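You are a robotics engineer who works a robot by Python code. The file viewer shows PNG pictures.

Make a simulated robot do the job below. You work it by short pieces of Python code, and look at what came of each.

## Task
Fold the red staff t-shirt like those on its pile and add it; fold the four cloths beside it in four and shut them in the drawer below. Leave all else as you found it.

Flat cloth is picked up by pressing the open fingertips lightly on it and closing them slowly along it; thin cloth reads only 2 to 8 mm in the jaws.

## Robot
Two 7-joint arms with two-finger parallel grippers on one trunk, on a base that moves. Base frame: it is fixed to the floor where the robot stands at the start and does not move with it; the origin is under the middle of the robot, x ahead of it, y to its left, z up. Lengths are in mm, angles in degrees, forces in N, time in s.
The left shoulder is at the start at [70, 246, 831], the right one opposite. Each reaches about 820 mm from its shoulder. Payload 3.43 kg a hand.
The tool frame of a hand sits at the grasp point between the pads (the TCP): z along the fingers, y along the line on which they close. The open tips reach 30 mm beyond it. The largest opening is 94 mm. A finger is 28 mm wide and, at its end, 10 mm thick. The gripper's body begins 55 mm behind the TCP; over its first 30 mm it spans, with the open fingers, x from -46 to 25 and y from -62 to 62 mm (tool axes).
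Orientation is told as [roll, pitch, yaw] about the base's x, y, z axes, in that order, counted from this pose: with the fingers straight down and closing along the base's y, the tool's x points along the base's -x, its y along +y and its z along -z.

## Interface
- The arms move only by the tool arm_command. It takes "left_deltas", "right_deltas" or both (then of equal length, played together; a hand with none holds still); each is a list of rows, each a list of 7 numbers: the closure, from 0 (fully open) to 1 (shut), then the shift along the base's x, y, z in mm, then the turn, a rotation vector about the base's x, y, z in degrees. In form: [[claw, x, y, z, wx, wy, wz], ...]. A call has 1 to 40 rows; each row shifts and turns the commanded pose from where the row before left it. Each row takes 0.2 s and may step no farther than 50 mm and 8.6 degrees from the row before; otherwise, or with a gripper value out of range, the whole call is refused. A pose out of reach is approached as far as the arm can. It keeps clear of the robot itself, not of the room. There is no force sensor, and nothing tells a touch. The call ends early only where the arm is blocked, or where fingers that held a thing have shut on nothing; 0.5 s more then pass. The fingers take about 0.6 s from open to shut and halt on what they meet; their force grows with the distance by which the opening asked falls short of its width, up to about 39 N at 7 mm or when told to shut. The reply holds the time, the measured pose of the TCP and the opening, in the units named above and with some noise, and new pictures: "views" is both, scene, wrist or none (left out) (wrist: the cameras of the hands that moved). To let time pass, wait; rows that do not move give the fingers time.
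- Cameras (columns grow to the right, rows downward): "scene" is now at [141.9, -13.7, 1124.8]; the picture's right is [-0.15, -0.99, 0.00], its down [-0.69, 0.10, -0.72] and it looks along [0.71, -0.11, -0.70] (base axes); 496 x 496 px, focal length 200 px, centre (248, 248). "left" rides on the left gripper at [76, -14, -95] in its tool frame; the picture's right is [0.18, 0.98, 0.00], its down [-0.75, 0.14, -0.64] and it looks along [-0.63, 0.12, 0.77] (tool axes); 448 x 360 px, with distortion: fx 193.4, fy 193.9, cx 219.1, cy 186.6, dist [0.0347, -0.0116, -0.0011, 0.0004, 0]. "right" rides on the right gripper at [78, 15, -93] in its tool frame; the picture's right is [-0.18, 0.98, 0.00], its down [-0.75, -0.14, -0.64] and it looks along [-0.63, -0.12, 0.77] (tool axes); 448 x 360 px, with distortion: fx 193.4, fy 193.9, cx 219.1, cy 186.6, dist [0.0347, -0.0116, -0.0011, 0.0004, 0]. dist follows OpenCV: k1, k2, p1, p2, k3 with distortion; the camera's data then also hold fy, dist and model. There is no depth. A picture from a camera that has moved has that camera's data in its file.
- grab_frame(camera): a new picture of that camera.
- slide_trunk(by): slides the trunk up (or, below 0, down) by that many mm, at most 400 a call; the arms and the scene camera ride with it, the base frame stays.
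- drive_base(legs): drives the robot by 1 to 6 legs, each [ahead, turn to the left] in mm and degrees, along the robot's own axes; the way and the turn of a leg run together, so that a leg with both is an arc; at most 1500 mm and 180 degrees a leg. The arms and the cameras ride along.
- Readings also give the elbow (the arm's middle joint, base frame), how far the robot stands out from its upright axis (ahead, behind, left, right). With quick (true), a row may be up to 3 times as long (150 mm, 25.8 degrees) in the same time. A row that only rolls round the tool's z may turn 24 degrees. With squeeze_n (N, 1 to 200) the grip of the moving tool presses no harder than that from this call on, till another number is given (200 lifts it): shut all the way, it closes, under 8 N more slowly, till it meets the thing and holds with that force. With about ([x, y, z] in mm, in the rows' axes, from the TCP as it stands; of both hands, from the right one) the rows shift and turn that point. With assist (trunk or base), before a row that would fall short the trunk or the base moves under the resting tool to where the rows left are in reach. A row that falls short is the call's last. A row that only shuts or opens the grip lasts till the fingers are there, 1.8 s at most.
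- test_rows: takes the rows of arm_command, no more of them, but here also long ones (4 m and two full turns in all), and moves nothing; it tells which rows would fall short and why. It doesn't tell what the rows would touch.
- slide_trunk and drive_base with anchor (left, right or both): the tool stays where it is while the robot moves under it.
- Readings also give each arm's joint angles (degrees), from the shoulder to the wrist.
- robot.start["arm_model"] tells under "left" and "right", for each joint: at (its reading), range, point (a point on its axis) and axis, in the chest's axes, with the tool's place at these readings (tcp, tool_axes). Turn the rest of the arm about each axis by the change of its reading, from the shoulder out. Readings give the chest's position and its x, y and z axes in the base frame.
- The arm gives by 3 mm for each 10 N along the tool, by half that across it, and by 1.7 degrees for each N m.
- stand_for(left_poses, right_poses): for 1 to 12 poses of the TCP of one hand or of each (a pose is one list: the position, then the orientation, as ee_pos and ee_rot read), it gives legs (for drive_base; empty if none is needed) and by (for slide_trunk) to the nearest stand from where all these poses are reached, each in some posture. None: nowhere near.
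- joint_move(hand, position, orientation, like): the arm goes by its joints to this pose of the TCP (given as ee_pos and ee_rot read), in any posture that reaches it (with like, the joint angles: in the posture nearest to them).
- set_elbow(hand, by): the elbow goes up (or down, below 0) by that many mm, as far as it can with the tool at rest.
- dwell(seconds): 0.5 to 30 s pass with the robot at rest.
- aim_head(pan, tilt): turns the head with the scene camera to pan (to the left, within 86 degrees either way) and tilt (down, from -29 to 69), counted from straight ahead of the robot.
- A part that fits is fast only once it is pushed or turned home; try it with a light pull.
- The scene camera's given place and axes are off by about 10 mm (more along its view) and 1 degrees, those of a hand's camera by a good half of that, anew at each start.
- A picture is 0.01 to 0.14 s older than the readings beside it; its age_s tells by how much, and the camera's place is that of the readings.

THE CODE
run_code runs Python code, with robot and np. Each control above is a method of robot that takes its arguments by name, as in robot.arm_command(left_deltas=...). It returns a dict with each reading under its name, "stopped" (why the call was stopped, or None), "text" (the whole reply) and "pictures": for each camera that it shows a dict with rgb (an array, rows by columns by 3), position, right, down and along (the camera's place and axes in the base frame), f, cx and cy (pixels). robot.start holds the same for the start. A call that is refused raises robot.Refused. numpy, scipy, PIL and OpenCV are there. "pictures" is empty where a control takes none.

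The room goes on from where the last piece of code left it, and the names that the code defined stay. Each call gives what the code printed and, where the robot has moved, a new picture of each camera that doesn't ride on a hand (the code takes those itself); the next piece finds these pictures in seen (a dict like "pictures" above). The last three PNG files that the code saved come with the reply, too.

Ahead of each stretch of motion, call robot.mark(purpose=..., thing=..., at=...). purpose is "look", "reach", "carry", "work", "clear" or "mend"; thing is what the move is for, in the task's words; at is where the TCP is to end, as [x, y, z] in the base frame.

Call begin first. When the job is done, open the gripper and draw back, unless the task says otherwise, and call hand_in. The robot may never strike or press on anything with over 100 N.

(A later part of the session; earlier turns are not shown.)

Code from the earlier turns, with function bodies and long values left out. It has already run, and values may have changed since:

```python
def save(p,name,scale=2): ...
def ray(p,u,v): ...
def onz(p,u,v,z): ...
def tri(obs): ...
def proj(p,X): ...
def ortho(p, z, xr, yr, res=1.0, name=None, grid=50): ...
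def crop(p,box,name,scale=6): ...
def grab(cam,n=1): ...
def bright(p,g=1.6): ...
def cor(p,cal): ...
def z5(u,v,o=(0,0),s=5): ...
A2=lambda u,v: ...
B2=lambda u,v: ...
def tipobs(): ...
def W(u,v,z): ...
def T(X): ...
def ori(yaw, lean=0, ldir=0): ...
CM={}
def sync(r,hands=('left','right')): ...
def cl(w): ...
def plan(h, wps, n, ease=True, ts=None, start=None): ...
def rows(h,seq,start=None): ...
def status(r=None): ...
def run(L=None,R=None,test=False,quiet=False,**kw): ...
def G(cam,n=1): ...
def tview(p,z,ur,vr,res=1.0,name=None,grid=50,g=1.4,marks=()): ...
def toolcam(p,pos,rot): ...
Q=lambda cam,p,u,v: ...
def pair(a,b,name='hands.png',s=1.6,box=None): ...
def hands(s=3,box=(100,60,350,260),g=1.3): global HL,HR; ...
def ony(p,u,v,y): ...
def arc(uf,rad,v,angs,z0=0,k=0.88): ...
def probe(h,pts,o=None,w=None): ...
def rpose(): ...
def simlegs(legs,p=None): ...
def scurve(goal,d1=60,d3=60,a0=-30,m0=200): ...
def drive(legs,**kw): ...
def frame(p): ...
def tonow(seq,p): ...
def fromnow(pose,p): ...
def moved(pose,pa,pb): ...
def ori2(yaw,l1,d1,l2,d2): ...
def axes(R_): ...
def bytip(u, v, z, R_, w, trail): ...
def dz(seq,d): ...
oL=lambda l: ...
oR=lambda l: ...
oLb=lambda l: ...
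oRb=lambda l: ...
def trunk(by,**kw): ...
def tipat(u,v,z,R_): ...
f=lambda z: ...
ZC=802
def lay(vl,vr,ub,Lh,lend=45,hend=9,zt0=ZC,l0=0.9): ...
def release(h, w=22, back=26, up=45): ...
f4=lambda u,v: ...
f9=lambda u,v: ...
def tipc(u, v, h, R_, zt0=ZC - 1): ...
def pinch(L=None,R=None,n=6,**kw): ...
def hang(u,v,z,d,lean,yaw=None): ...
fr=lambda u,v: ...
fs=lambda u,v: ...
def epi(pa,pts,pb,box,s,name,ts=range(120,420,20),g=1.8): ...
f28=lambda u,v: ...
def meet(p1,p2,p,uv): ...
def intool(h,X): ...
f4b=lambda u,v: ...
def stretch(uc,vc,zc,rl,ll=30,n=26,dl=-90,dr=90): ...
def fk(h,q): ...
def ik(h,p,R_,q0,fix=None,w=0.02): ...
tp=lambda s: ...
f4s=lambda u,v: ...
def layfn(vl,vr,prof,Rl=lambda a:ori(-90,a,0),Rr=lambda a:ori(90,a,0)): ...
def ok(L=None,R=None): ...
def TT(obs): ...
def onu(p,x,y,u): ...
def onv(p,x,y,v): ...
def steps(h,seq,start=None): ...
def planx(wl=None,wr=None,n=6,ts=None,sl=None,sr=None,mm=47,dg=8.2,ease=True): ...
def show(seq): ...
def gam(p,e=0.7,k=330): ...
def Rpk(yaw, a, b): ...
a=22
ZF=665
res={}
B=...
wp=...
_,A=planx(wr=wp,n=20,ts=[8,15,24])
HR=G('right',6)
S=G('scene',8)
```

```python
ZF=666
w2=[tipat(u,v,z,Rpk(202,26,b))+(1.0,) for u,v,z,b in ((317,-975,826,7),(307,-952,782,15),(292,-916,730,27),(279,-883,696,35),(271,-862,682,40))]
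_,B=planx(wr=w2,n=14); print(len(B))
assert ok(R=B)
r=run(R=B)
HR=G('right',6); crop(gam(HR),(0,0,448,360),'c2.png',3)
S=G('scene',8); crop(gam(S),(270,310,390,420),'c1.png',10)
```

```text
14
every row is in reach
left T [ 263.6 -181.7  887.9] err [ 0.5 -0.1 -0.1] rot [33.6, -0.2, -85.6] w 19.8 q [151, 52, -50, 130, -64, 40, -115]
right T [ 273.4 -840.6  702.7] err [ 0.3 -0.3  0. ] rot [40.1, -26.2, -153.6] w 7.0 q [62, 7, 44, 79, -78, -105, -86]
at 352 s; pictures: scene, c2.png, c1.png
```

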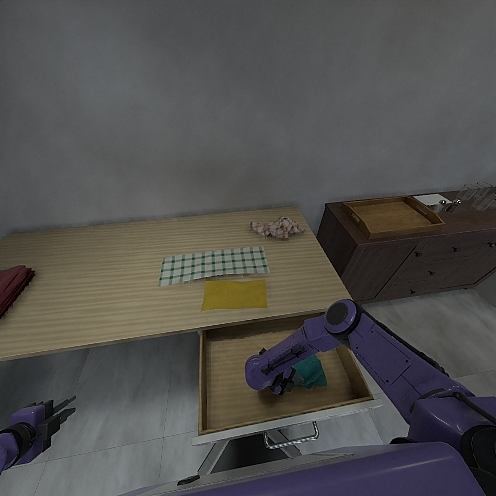

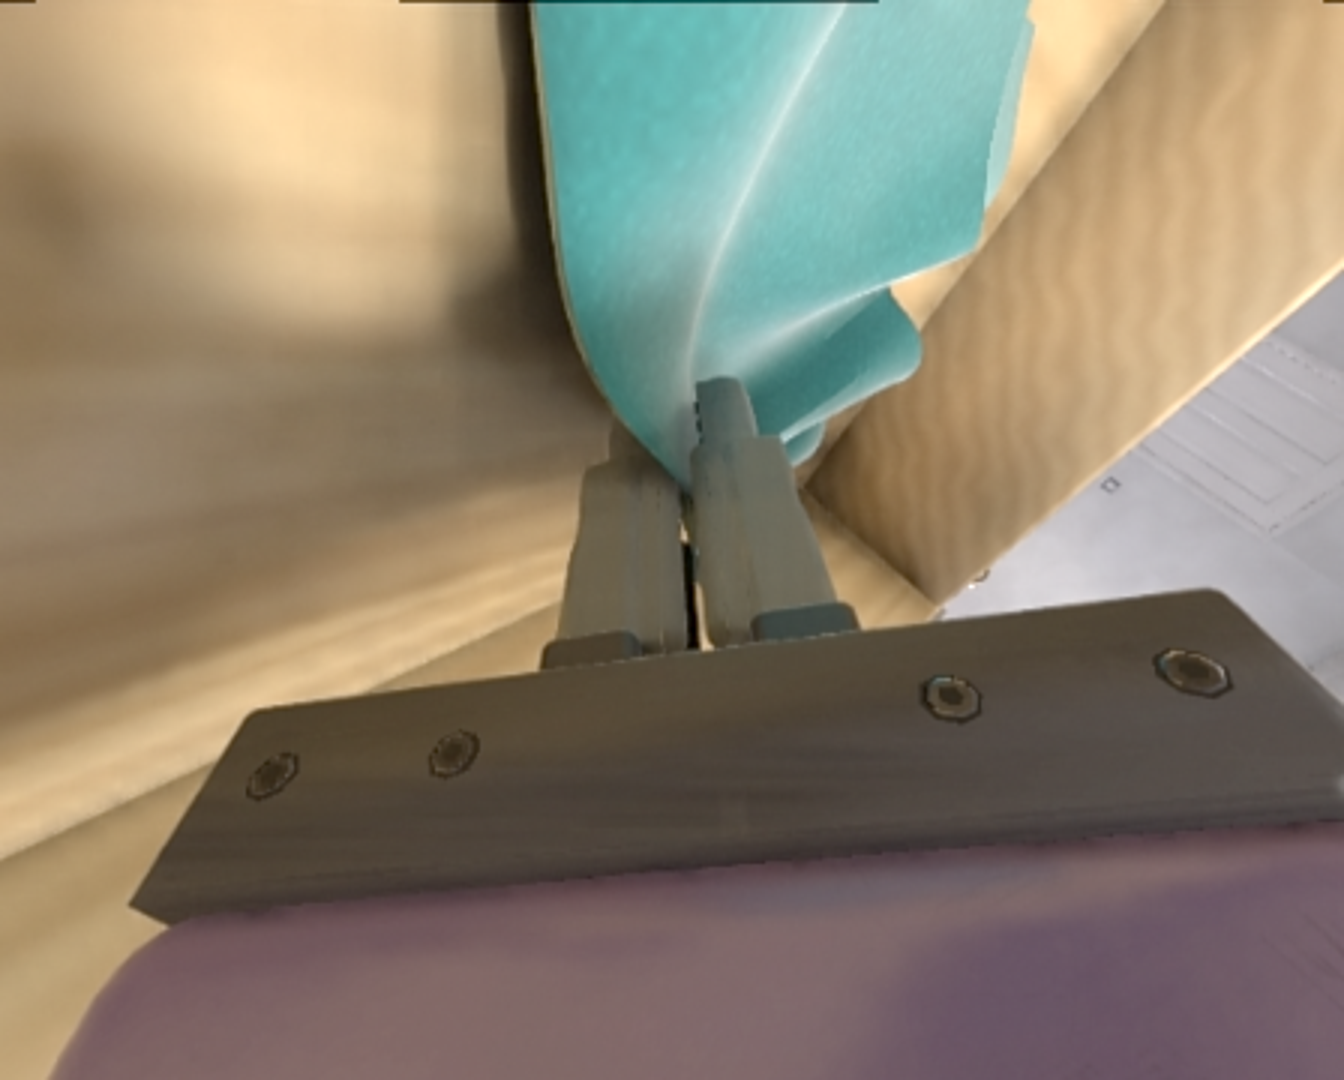

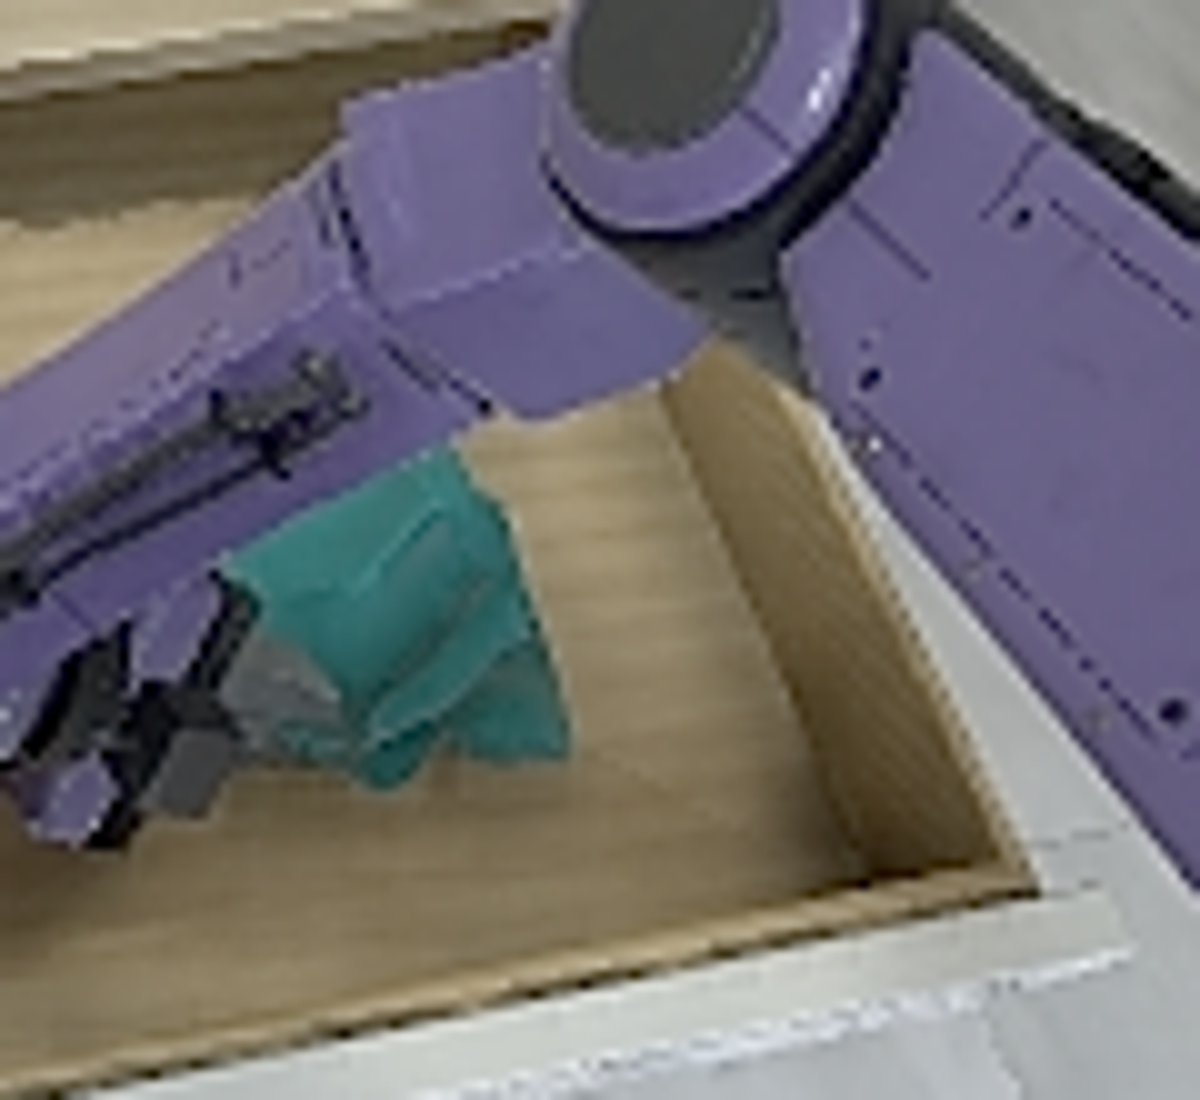

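```python
S=G('scene',12)
tview(gam(S),ZF+8,(160,470),(-1060,-740),0.3,'top.png',grid=25,g=1.0)
crop(gam(G('right',8),0.9,300),(160,0,360,200),'c2.png',6)
```

```text
at 352 s; pictures: top.png, c2.png
```

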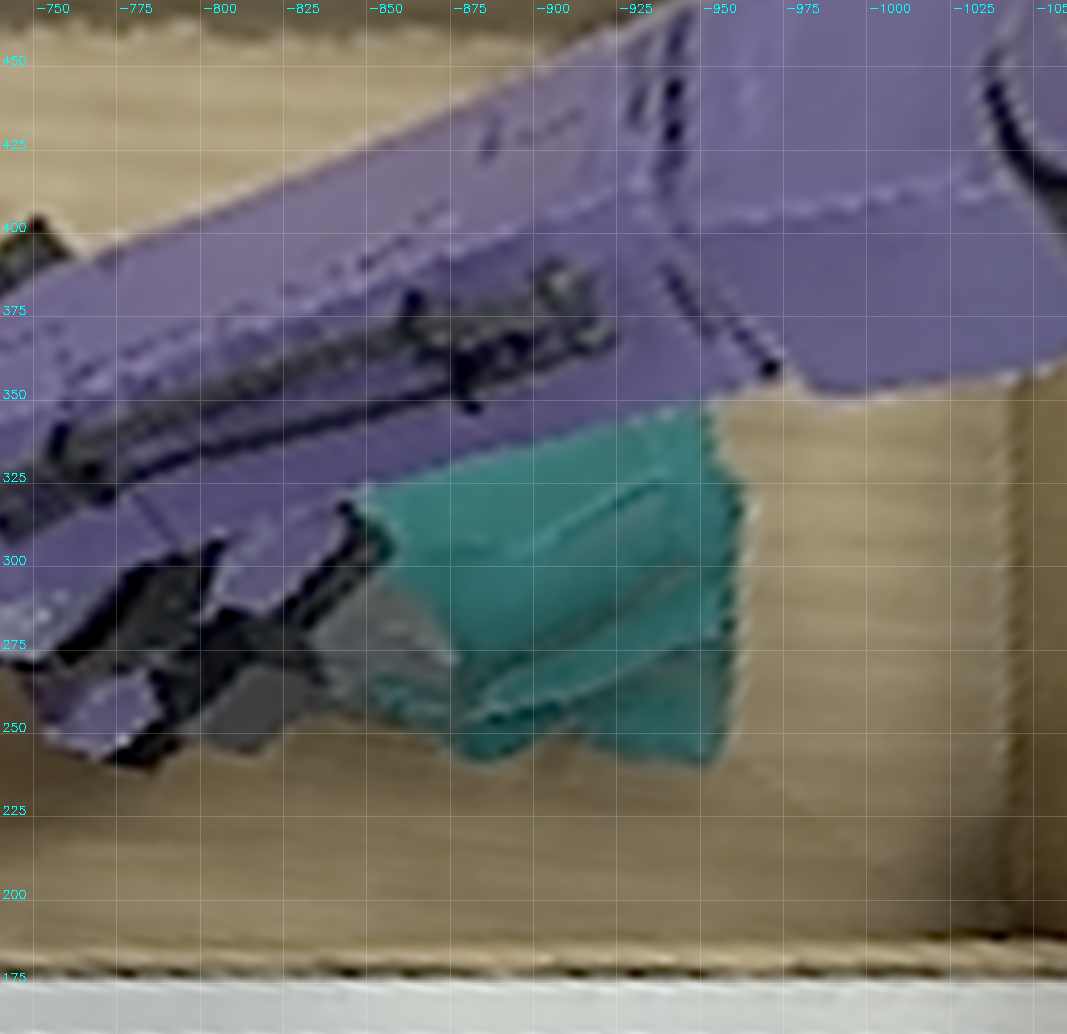

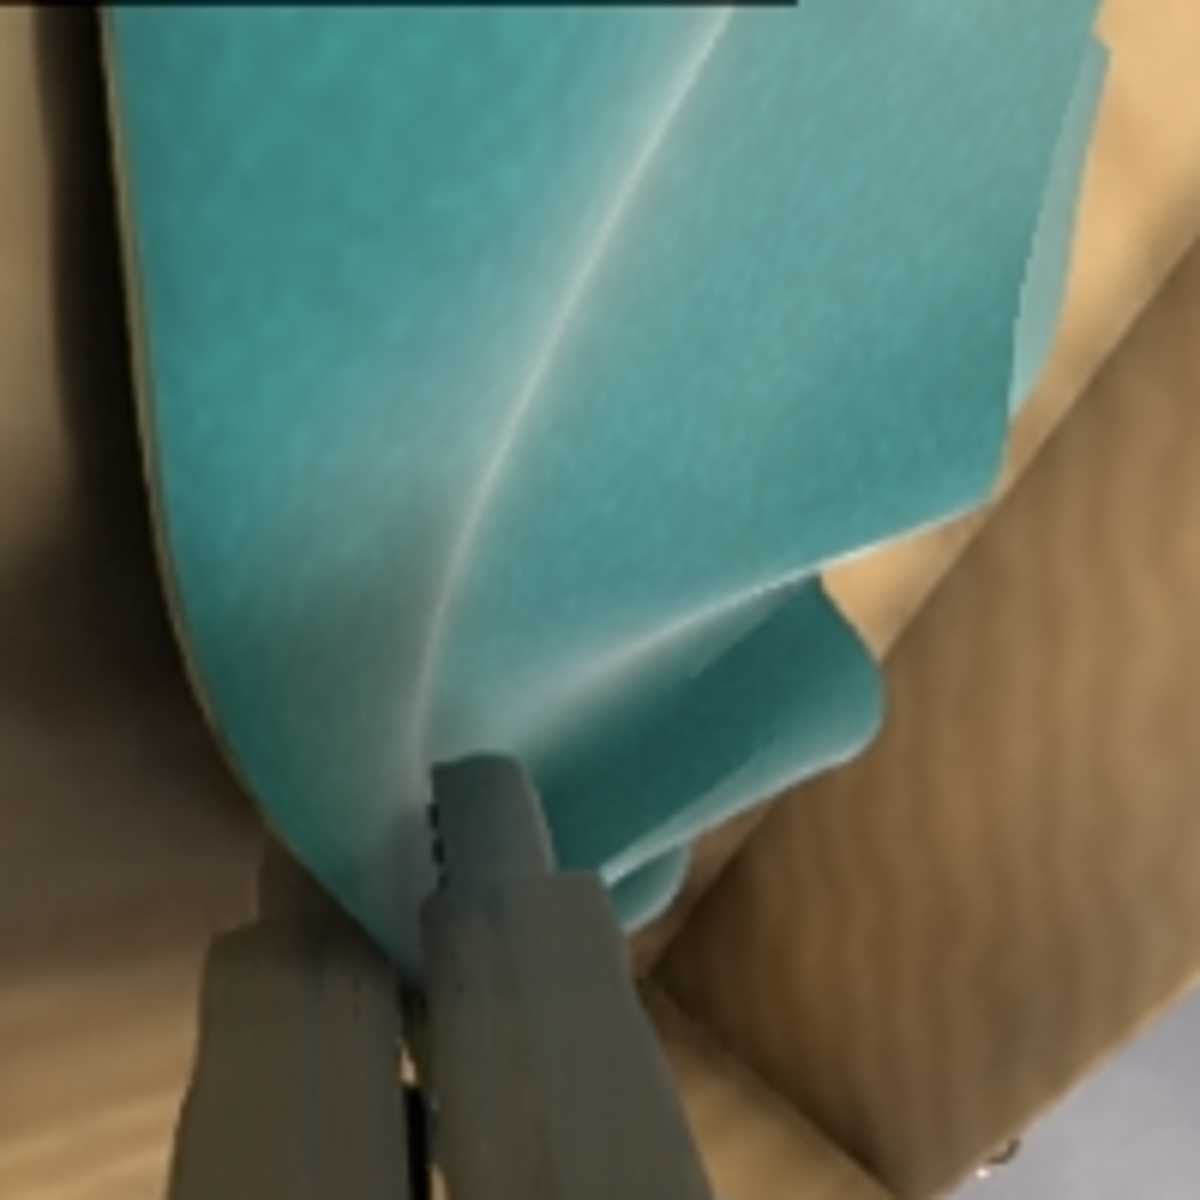

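```python
wr=release('right',26,42,70)
for w in wr: print(np.round(T(w[0])))
R=plan('right',wr,12,ts=[3,8,12])
assert ok(R=R)
robot.mark(purpose='clear',thing='teal cloth',at=[float(x) for x in R[-1][0]])
r=run(R=R)
HR=G('right',6); crop(gam(HR,0.9,300),(0,0,448,360),'c2.png',3)
S=G('scene',12)
tview(gam(S),ZF+8,(160,470),(-1060,-740),0.3,'top.png',grid=25,g=1.0)
```

```text
[ 280. -846.  709.]
[ 284. -806.  710.]
[ 285. -791.  779.]
every row is in reach
left T [ 263.5 -181.8  888. ] err [ 0.5 -0.2  0. ] rot [33.6, -0.2, -85.6] w 19.8 q [151, 52, -50, 130, -64, 40, -115]
right T [ 285.1 -791.5  779.3] err [ 0.1 -0.9  0. ] rot [39.9, -26.0, -153.5] w 25.9 q [72, 5, 48, 89, -64, -115, -78]
at 355 s; pictures: scene, c2.png, top.png
```

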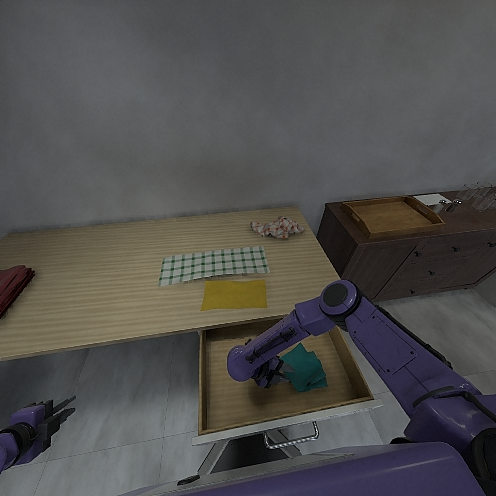

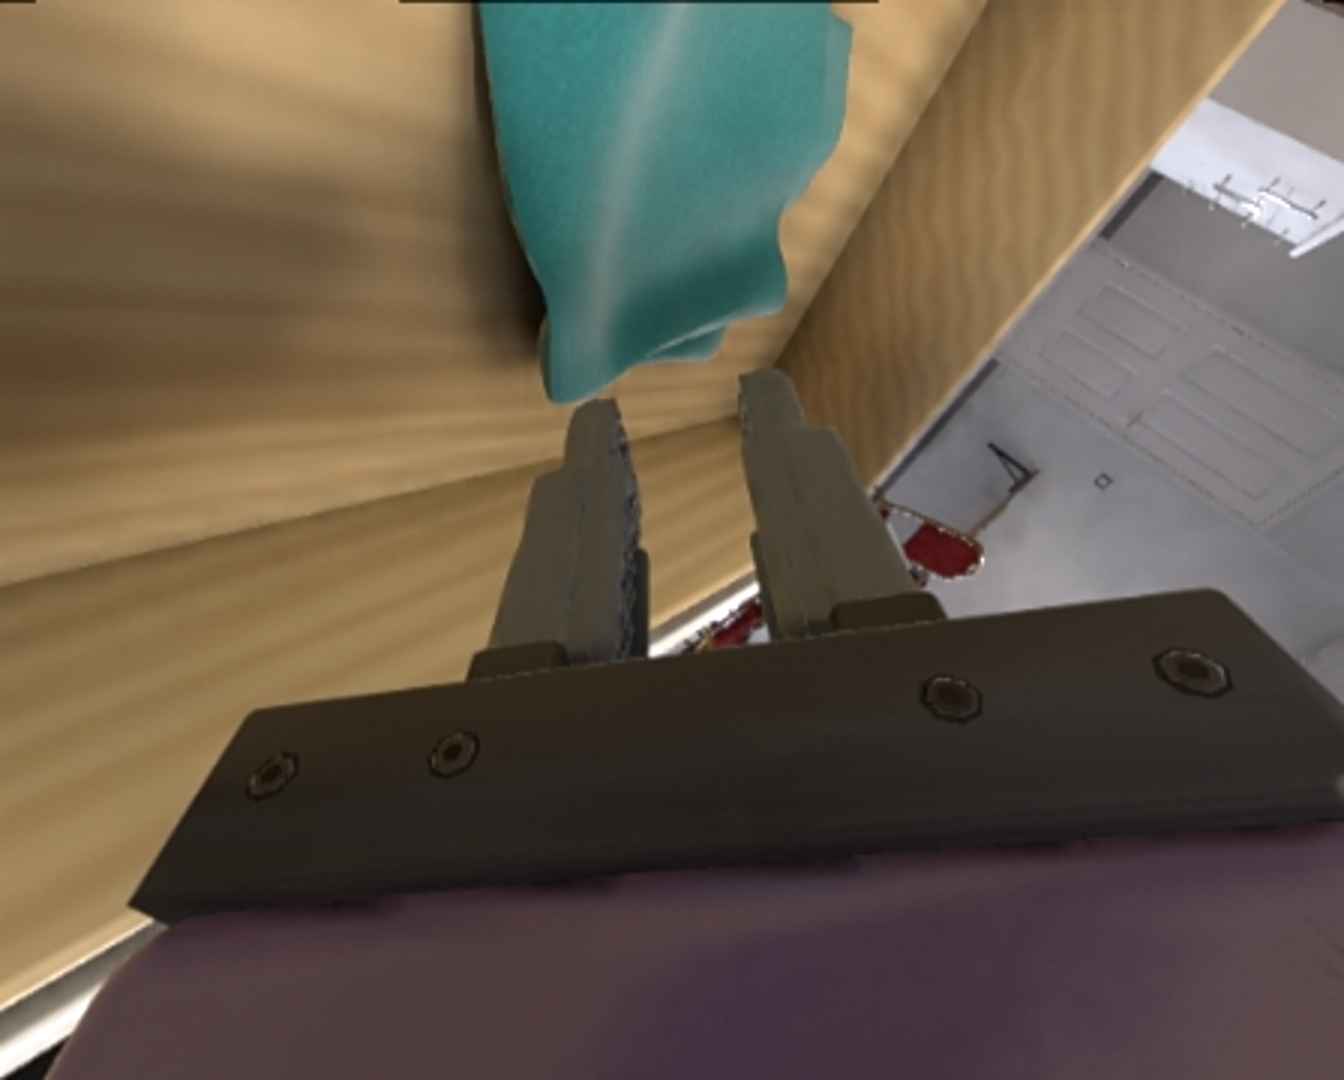

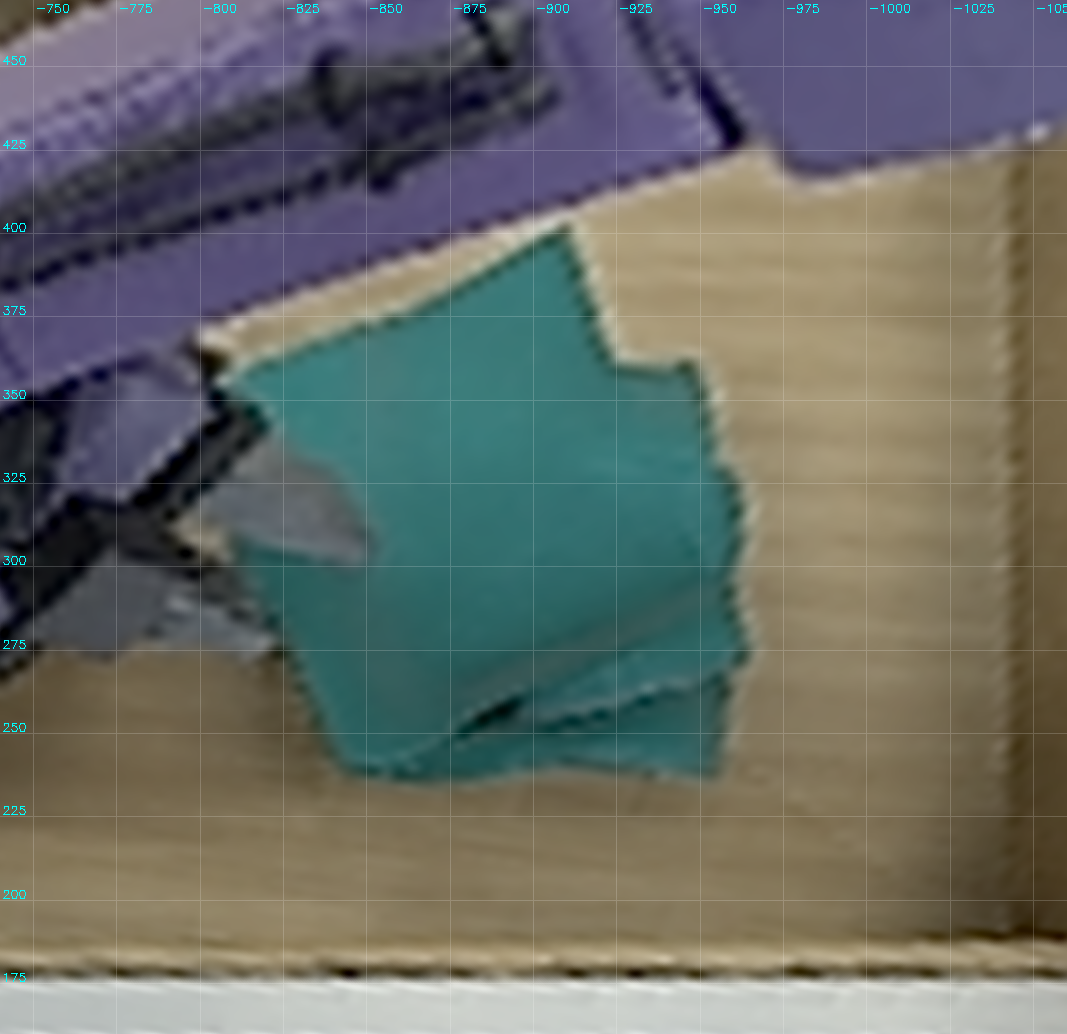

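```python
def planf(wl=None,wr=None,sl=None,sr=None,mm=42,dg=7.8,nmin=3,ramp=2.0):
    """time the waypoints by the longest shift/turn of each leg, with short ramps"""
    hs=[(h,w,s or CM[h]) for h,w,s in (('left',wl,sl),('right',wr,sr)) if w]
    k=len(hs[0][1]); dur=np.zeros(k)
    for h,w,s in hs:
        p0,R0_=s[0],s[1]
        for i,x in enumerate(w):
            p1=p0 if x[0] is None else np.array(x[0]); R1=R0_ if len(x)<2 or x[1] is None else x[1]
            dur[i]=max(dur[i],np.linalg.norm(p1-p0)/mm,np.degrees((R1*R0_.inv()).magnitude())/dg,0.5); p0,R0_=p1,R1
    ts=np.cumsum(dur); n=max(nmin,int(np.ceil(ts[-1]+ramp*0.8)))
    while True:
        out={}
        v=np.minimum(1,np.minimum((np.arange(n)+0.8)/(ramp+0.3),(n-np.arange(n)-0.2)/(ramp+0.3))); s_=np.cumsum(v)/v.sum()
        for h,w,s in hs:
            fine=plan(h,w,400,ease=False,ts=list(ts),start=s)
            out[h]=[fine[min(399,max(0,int(round(x*400))-1))] for x in s_]
        if all(a<=49 and b<=8.5 for a,b in (steps(h,out[h],s) for h,w,s in hs)): return out.get('left'),out.get('right')
        n+=1
_,R=planf(wr=[(W(325,-895,785),ori(140),cl(26))]); print(len(R)); show(R)
assert ok(R=R)
robot.mark(purpose='mend',thing='teal cloth',at=[float(x) for x in W(330,-915,703)])
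r=run(R=R)
HR=G('right',8); crop(gam(HR,0.9,300),(0,0,448,360),'c2.png',3)
tview(gam(HR,0.8,330),ZF+8,(200,440),(-1020,-760),0.25,'top.png',grid=25,g=1.0)
```

```text
13
[ 286 -794  779] [ 289 -801  780] [ 293 -810  780] [ 296 -820  781] [ 300 -829  781] [ 303 -838  782] [ 307 -847  782] [ 310 -857  783] [ 314 -866  783] [ 317 -875  784] [ 321 -885  784] [ 324 -892  785] [ 325 -895  785]
every row is in reach
left T [ 263.4 -182.1  888.2] err [ 0.4 -0.5  0.2] rot [33.6, -0.2, -85.6] w 19.8 q [151, 52, -50, 130, -64, 40, -115]
right T [ 325.4 -895.   785.1] err [0.4 0.  0.1] rot [0.0, 0.0, 144.3] w 25.9 q [74, 57, 57, 113, -104, -62, -55]
at 358 s; pictures: scene, c2.png, top.png
```

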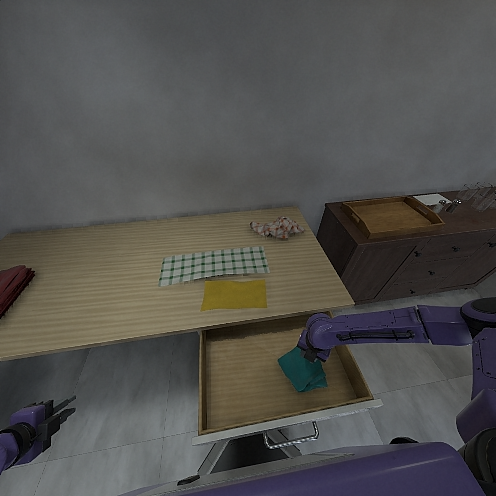

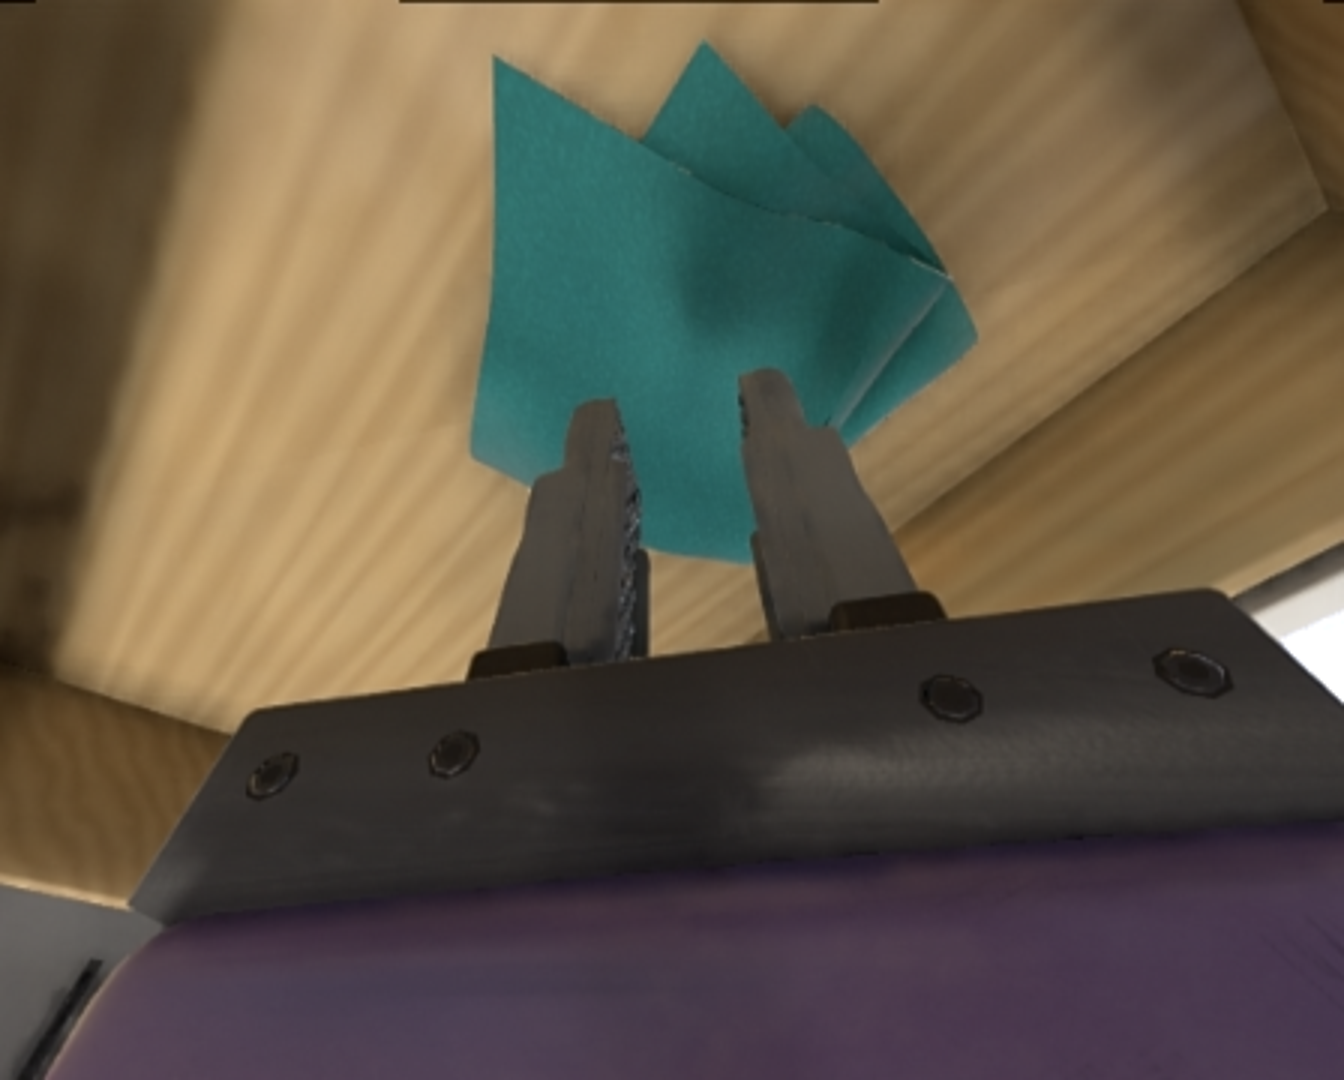

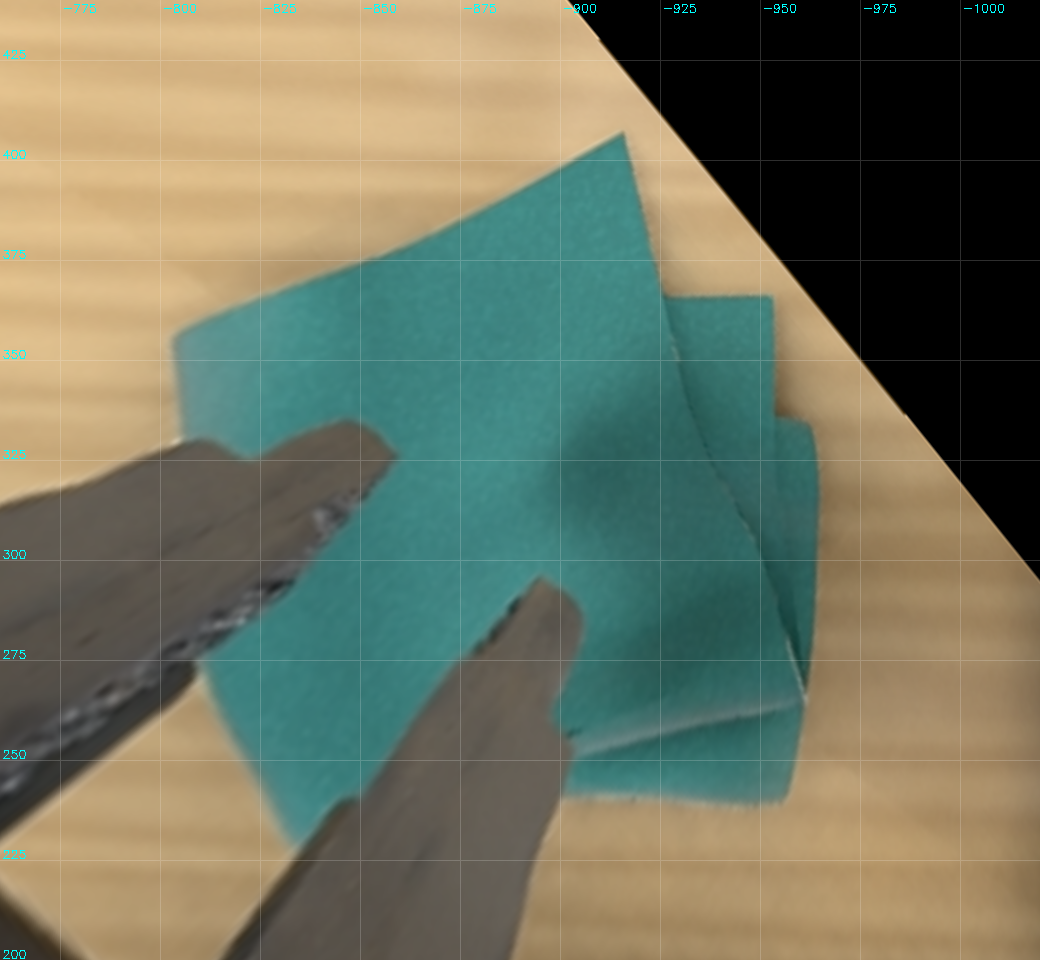

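```python
Rb=ori(118)
_,R=planf(wr=[(W(348,-888,715),Rb,cl(40)),(W(348,-888,699),Rb,cl(40))],mm=22); print(len(R))
assert ok(R=R)
r=run(R=R)
HR=G('right',4); crop(gam(HR,0.9,300),(0,0,448,360),'c2.png',3)
```

```text
6
every row is in reach
left T [ 263.4 -181.9  888.1] err [ 0.4 -0.3  0.1] rot [33.6, -0.2, -85.6] w 19.8 q [151, 52, -50, 130, -64, 40, -115]
right T [ 348.2 -888.5  698.6] err [ 0.2 -0.5 -0.4] rot [-0.1, -0.1, 122.4] w 39.0 q [63, 45, 60, 92, -106, -52, -39]
at 359 s; pictures: scene, c2.png
```

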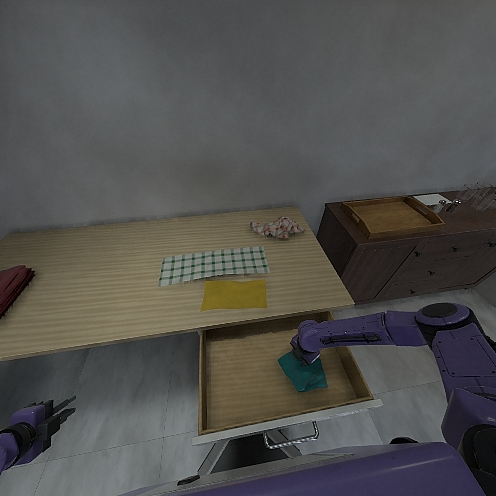

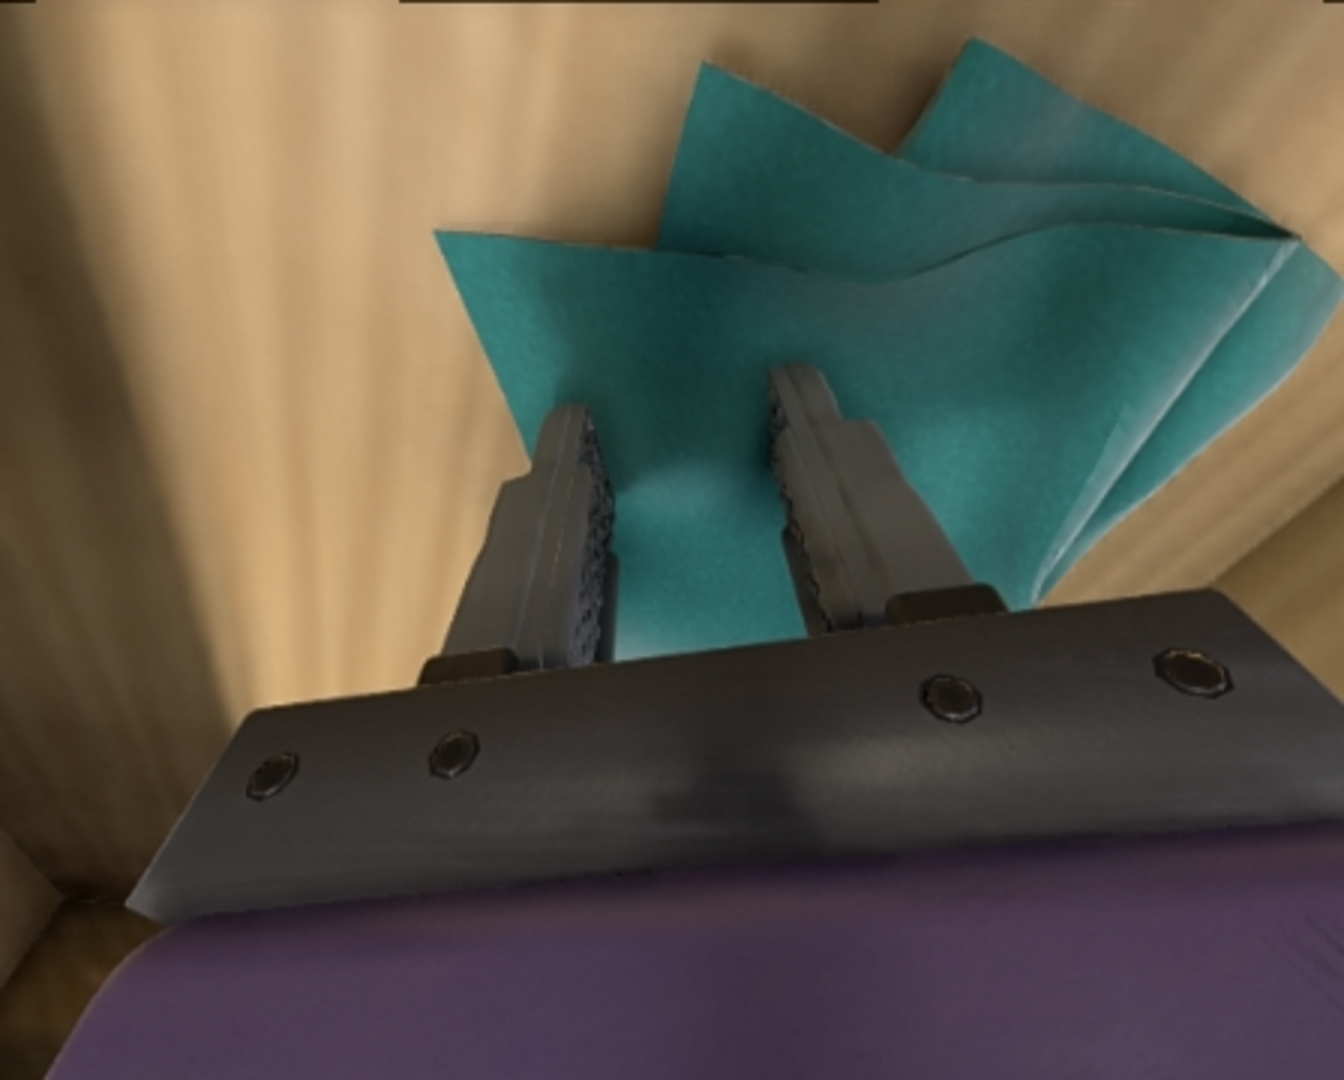

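```python
r=run(R=plan('right',[(W(348,-888,695),Rb,cl(40))],1))
e=r['right_ee_pos'][2]-695; print(e)
zc=695+max(e,0)-1.0 if e>0.6 else 693.5
Rb2=ori(102)
R=plan('right',[(W(333,-922,zc),Rb2,cl(40))],6)
r=run(R=R)
HR=G('right',4); crop(gam(HR,0.9,300),(0,0,448,360),'c2.png',3)
S=G('scene',12)
tview(gam(S),ZF+4,(160,470),(-1060,-740),0.3,'top.png',grid=25,g=1.0)
```

```text
left T [ 262.9 -181.6  888.1] err [-0.2  0.   0.1] rot [33.6, -0.2, -85.6] w 19.8 q [151, 52, -50, 130, -64, 40, -115]
right T [ 348.1 -888.3  697.6] err [ 0.1 -0.3  2.6] rot [-0.1, 0.0, 122.5] w 39.0 q [63, 45, 60, 92, -106, -52, -39]
2.6000000000000227
left T [ 263.3 -182.   888.2] err [ 0.3 -0.4  0.2] rot [33.6, -0.2, -85.6] w 19.8 q [151, 52, -50, 130, -64, 40, -115]
right T [ 333.5 -920.7  698.1] err [0.5 1.3 1.5] rot [0.1, -0.1, 106.6] w 39.0 q [62, 51, 60, 95, -108, -51, -27]
at 361 s; pictures: scene, c2.png, top.png
```

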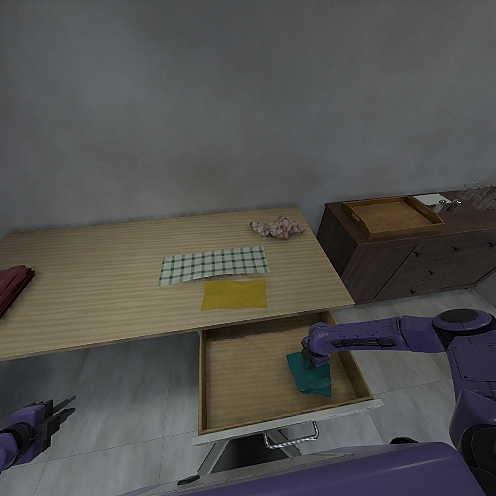

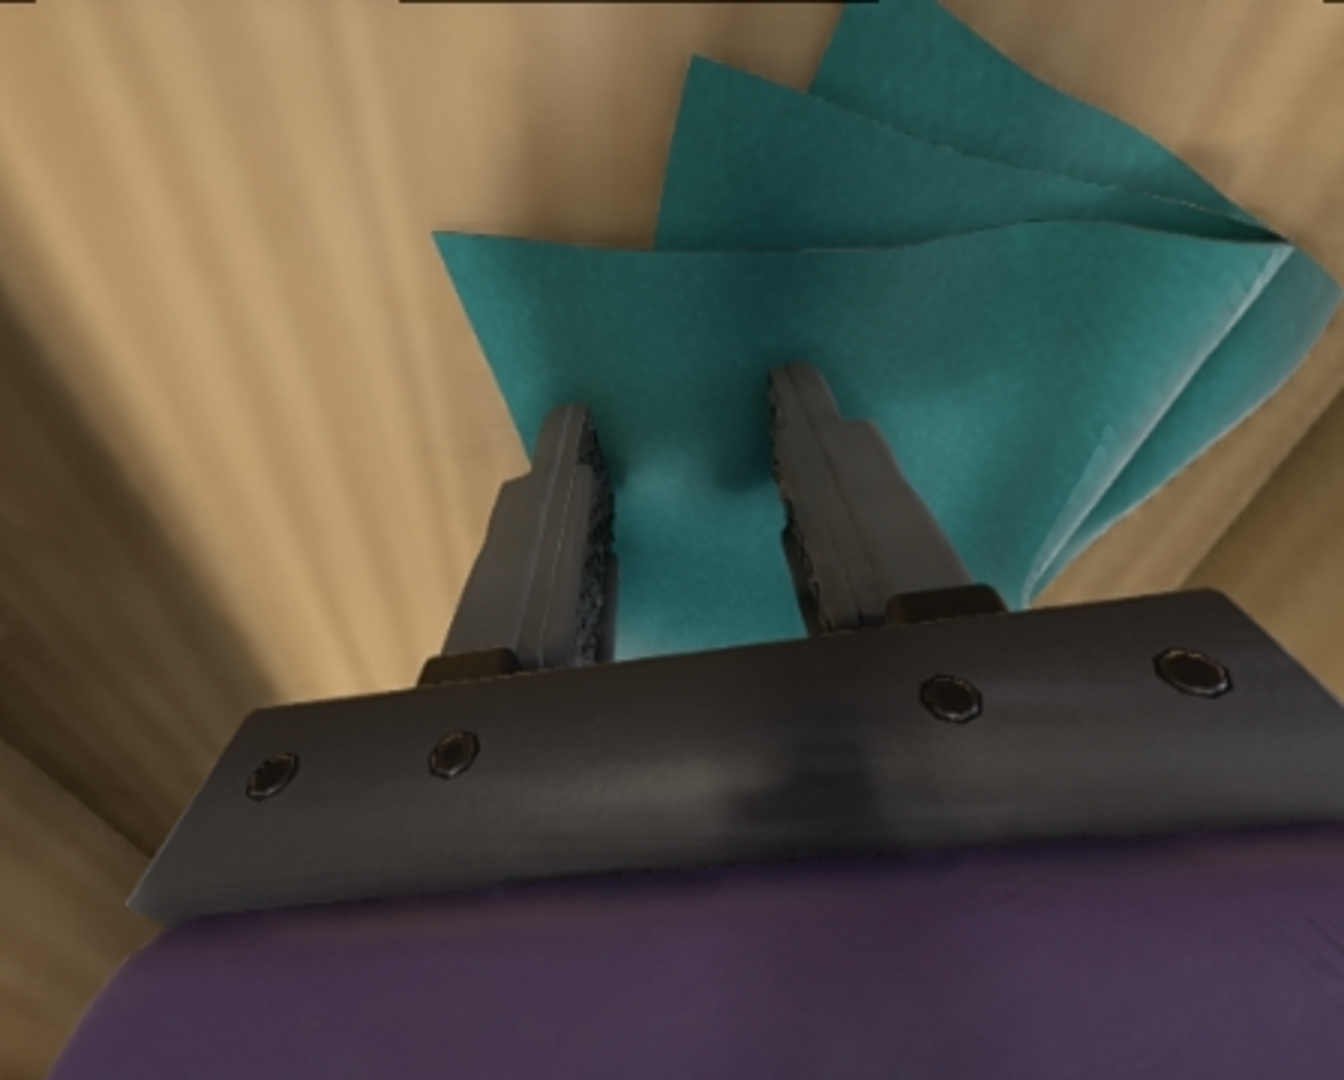

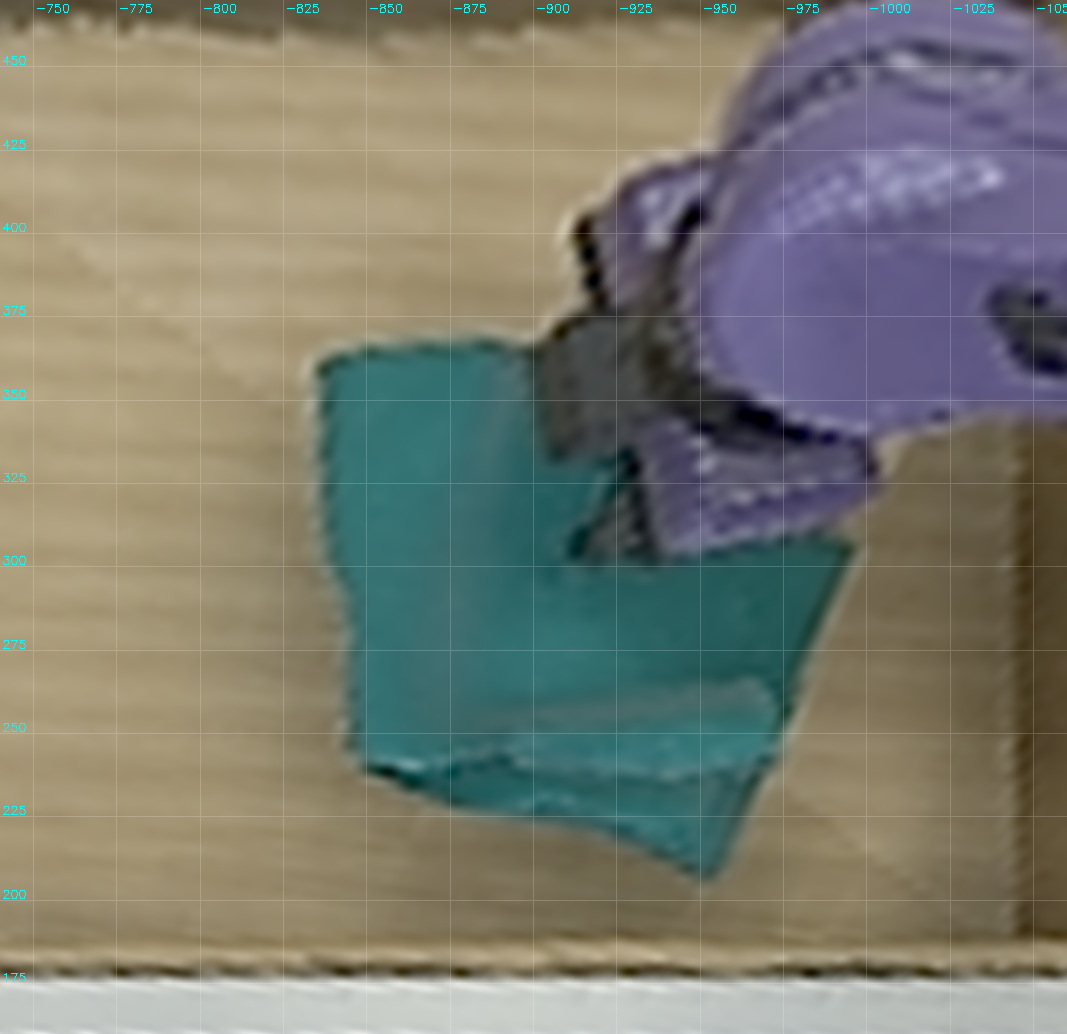

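```python
ZF=664
HR=G('right',8)
tview(gam(HR,0.8,330),ZF+4,(190,430),(-1030,-800),0.25,'top.png',grid=25,g=1.0)
```

```text
at 361 s; pictures: top.png
```

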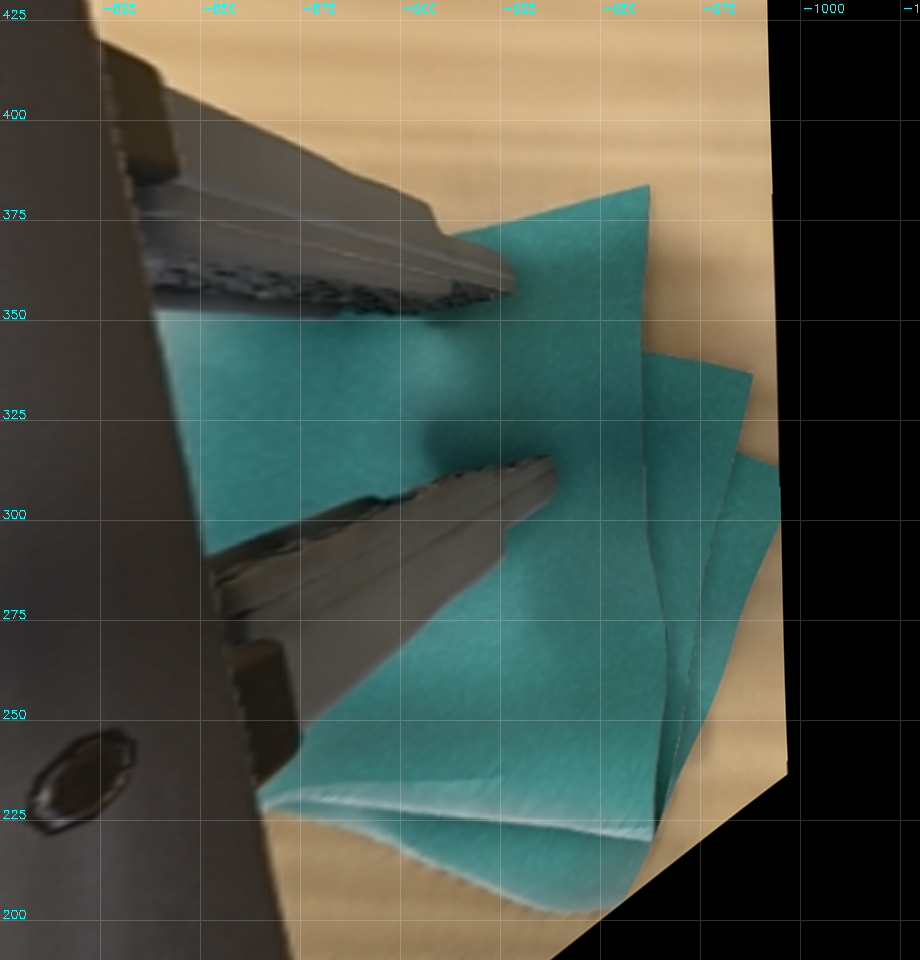

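```python
robot.mark(purpose='carry',thing='teal cloth',at=[float(x) for x in W(326,-950,697)])
R=plan('right',[(W(326,-950,696.6),Rb2,cl(40))],4)
r=run(R=R)
Ry=ori(-6,9,-6)
_,R=planf(wr=[(W(330,-940,760),ori(92),cl(40)),(W(390,-840,865),ori(52,3,0),cl(60)),(W(500,-720,890),ori(15,7,0),cl(72)),(W(584,-656,888),Ry,cl(72))]); print(len(R))
assert ok(R=R+plan('right',[(tipc(596,-656,-6,Ry),Ry,cl(72))],2,start=R[-1]))
robot.mark(purpose='reach',thing='yellow cloth',at=[float(x) for x in W(592,-656,831)])
r=run(R=R)
HR=G('right',6); crop(gam(HR,0.9,280),(0,0,448,360),'c2.png',3); tview(HR,ZC+3,(490,730),(-830,-470),0.35,'top.png',grid=25)
S=G('scene',8); crop(gam(S),(190,260,350,410),'c1.png',7)
```

```text
left T [ 263.4 -181.7  888. ] err [ 0.3 -0.1  0. ] rot [33.6, -0.2, -85.6] w 19.8 q [151, 52, -50, 130, -64, 40, -115]
right T [ 326.5 -948.8  697.8] err [0.5 1.2 1.2] rot [0.2, -0.1, 106.6] w 39.0 q [62, 55, 59, 95, -108, -48, -31]
16
every row is in reach
left T [ 263.6 -182.1  888.2] err [ 0.6 -0.5  0.2] rot [33.6, -0.2, -85.6] w 19.8 q [151, 52, -50, 130, -64, 40, -115]
right T [ 583.6 -656.2  887.3] err [-0.4 -0.2 -0.7] rot [0.1, -9.0, -1.6] w 71.0 q [77, 1, 78, 49, -78, -80, 80]
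at 367 s; pictures: scene, c2.png, top.png, c1.png
```

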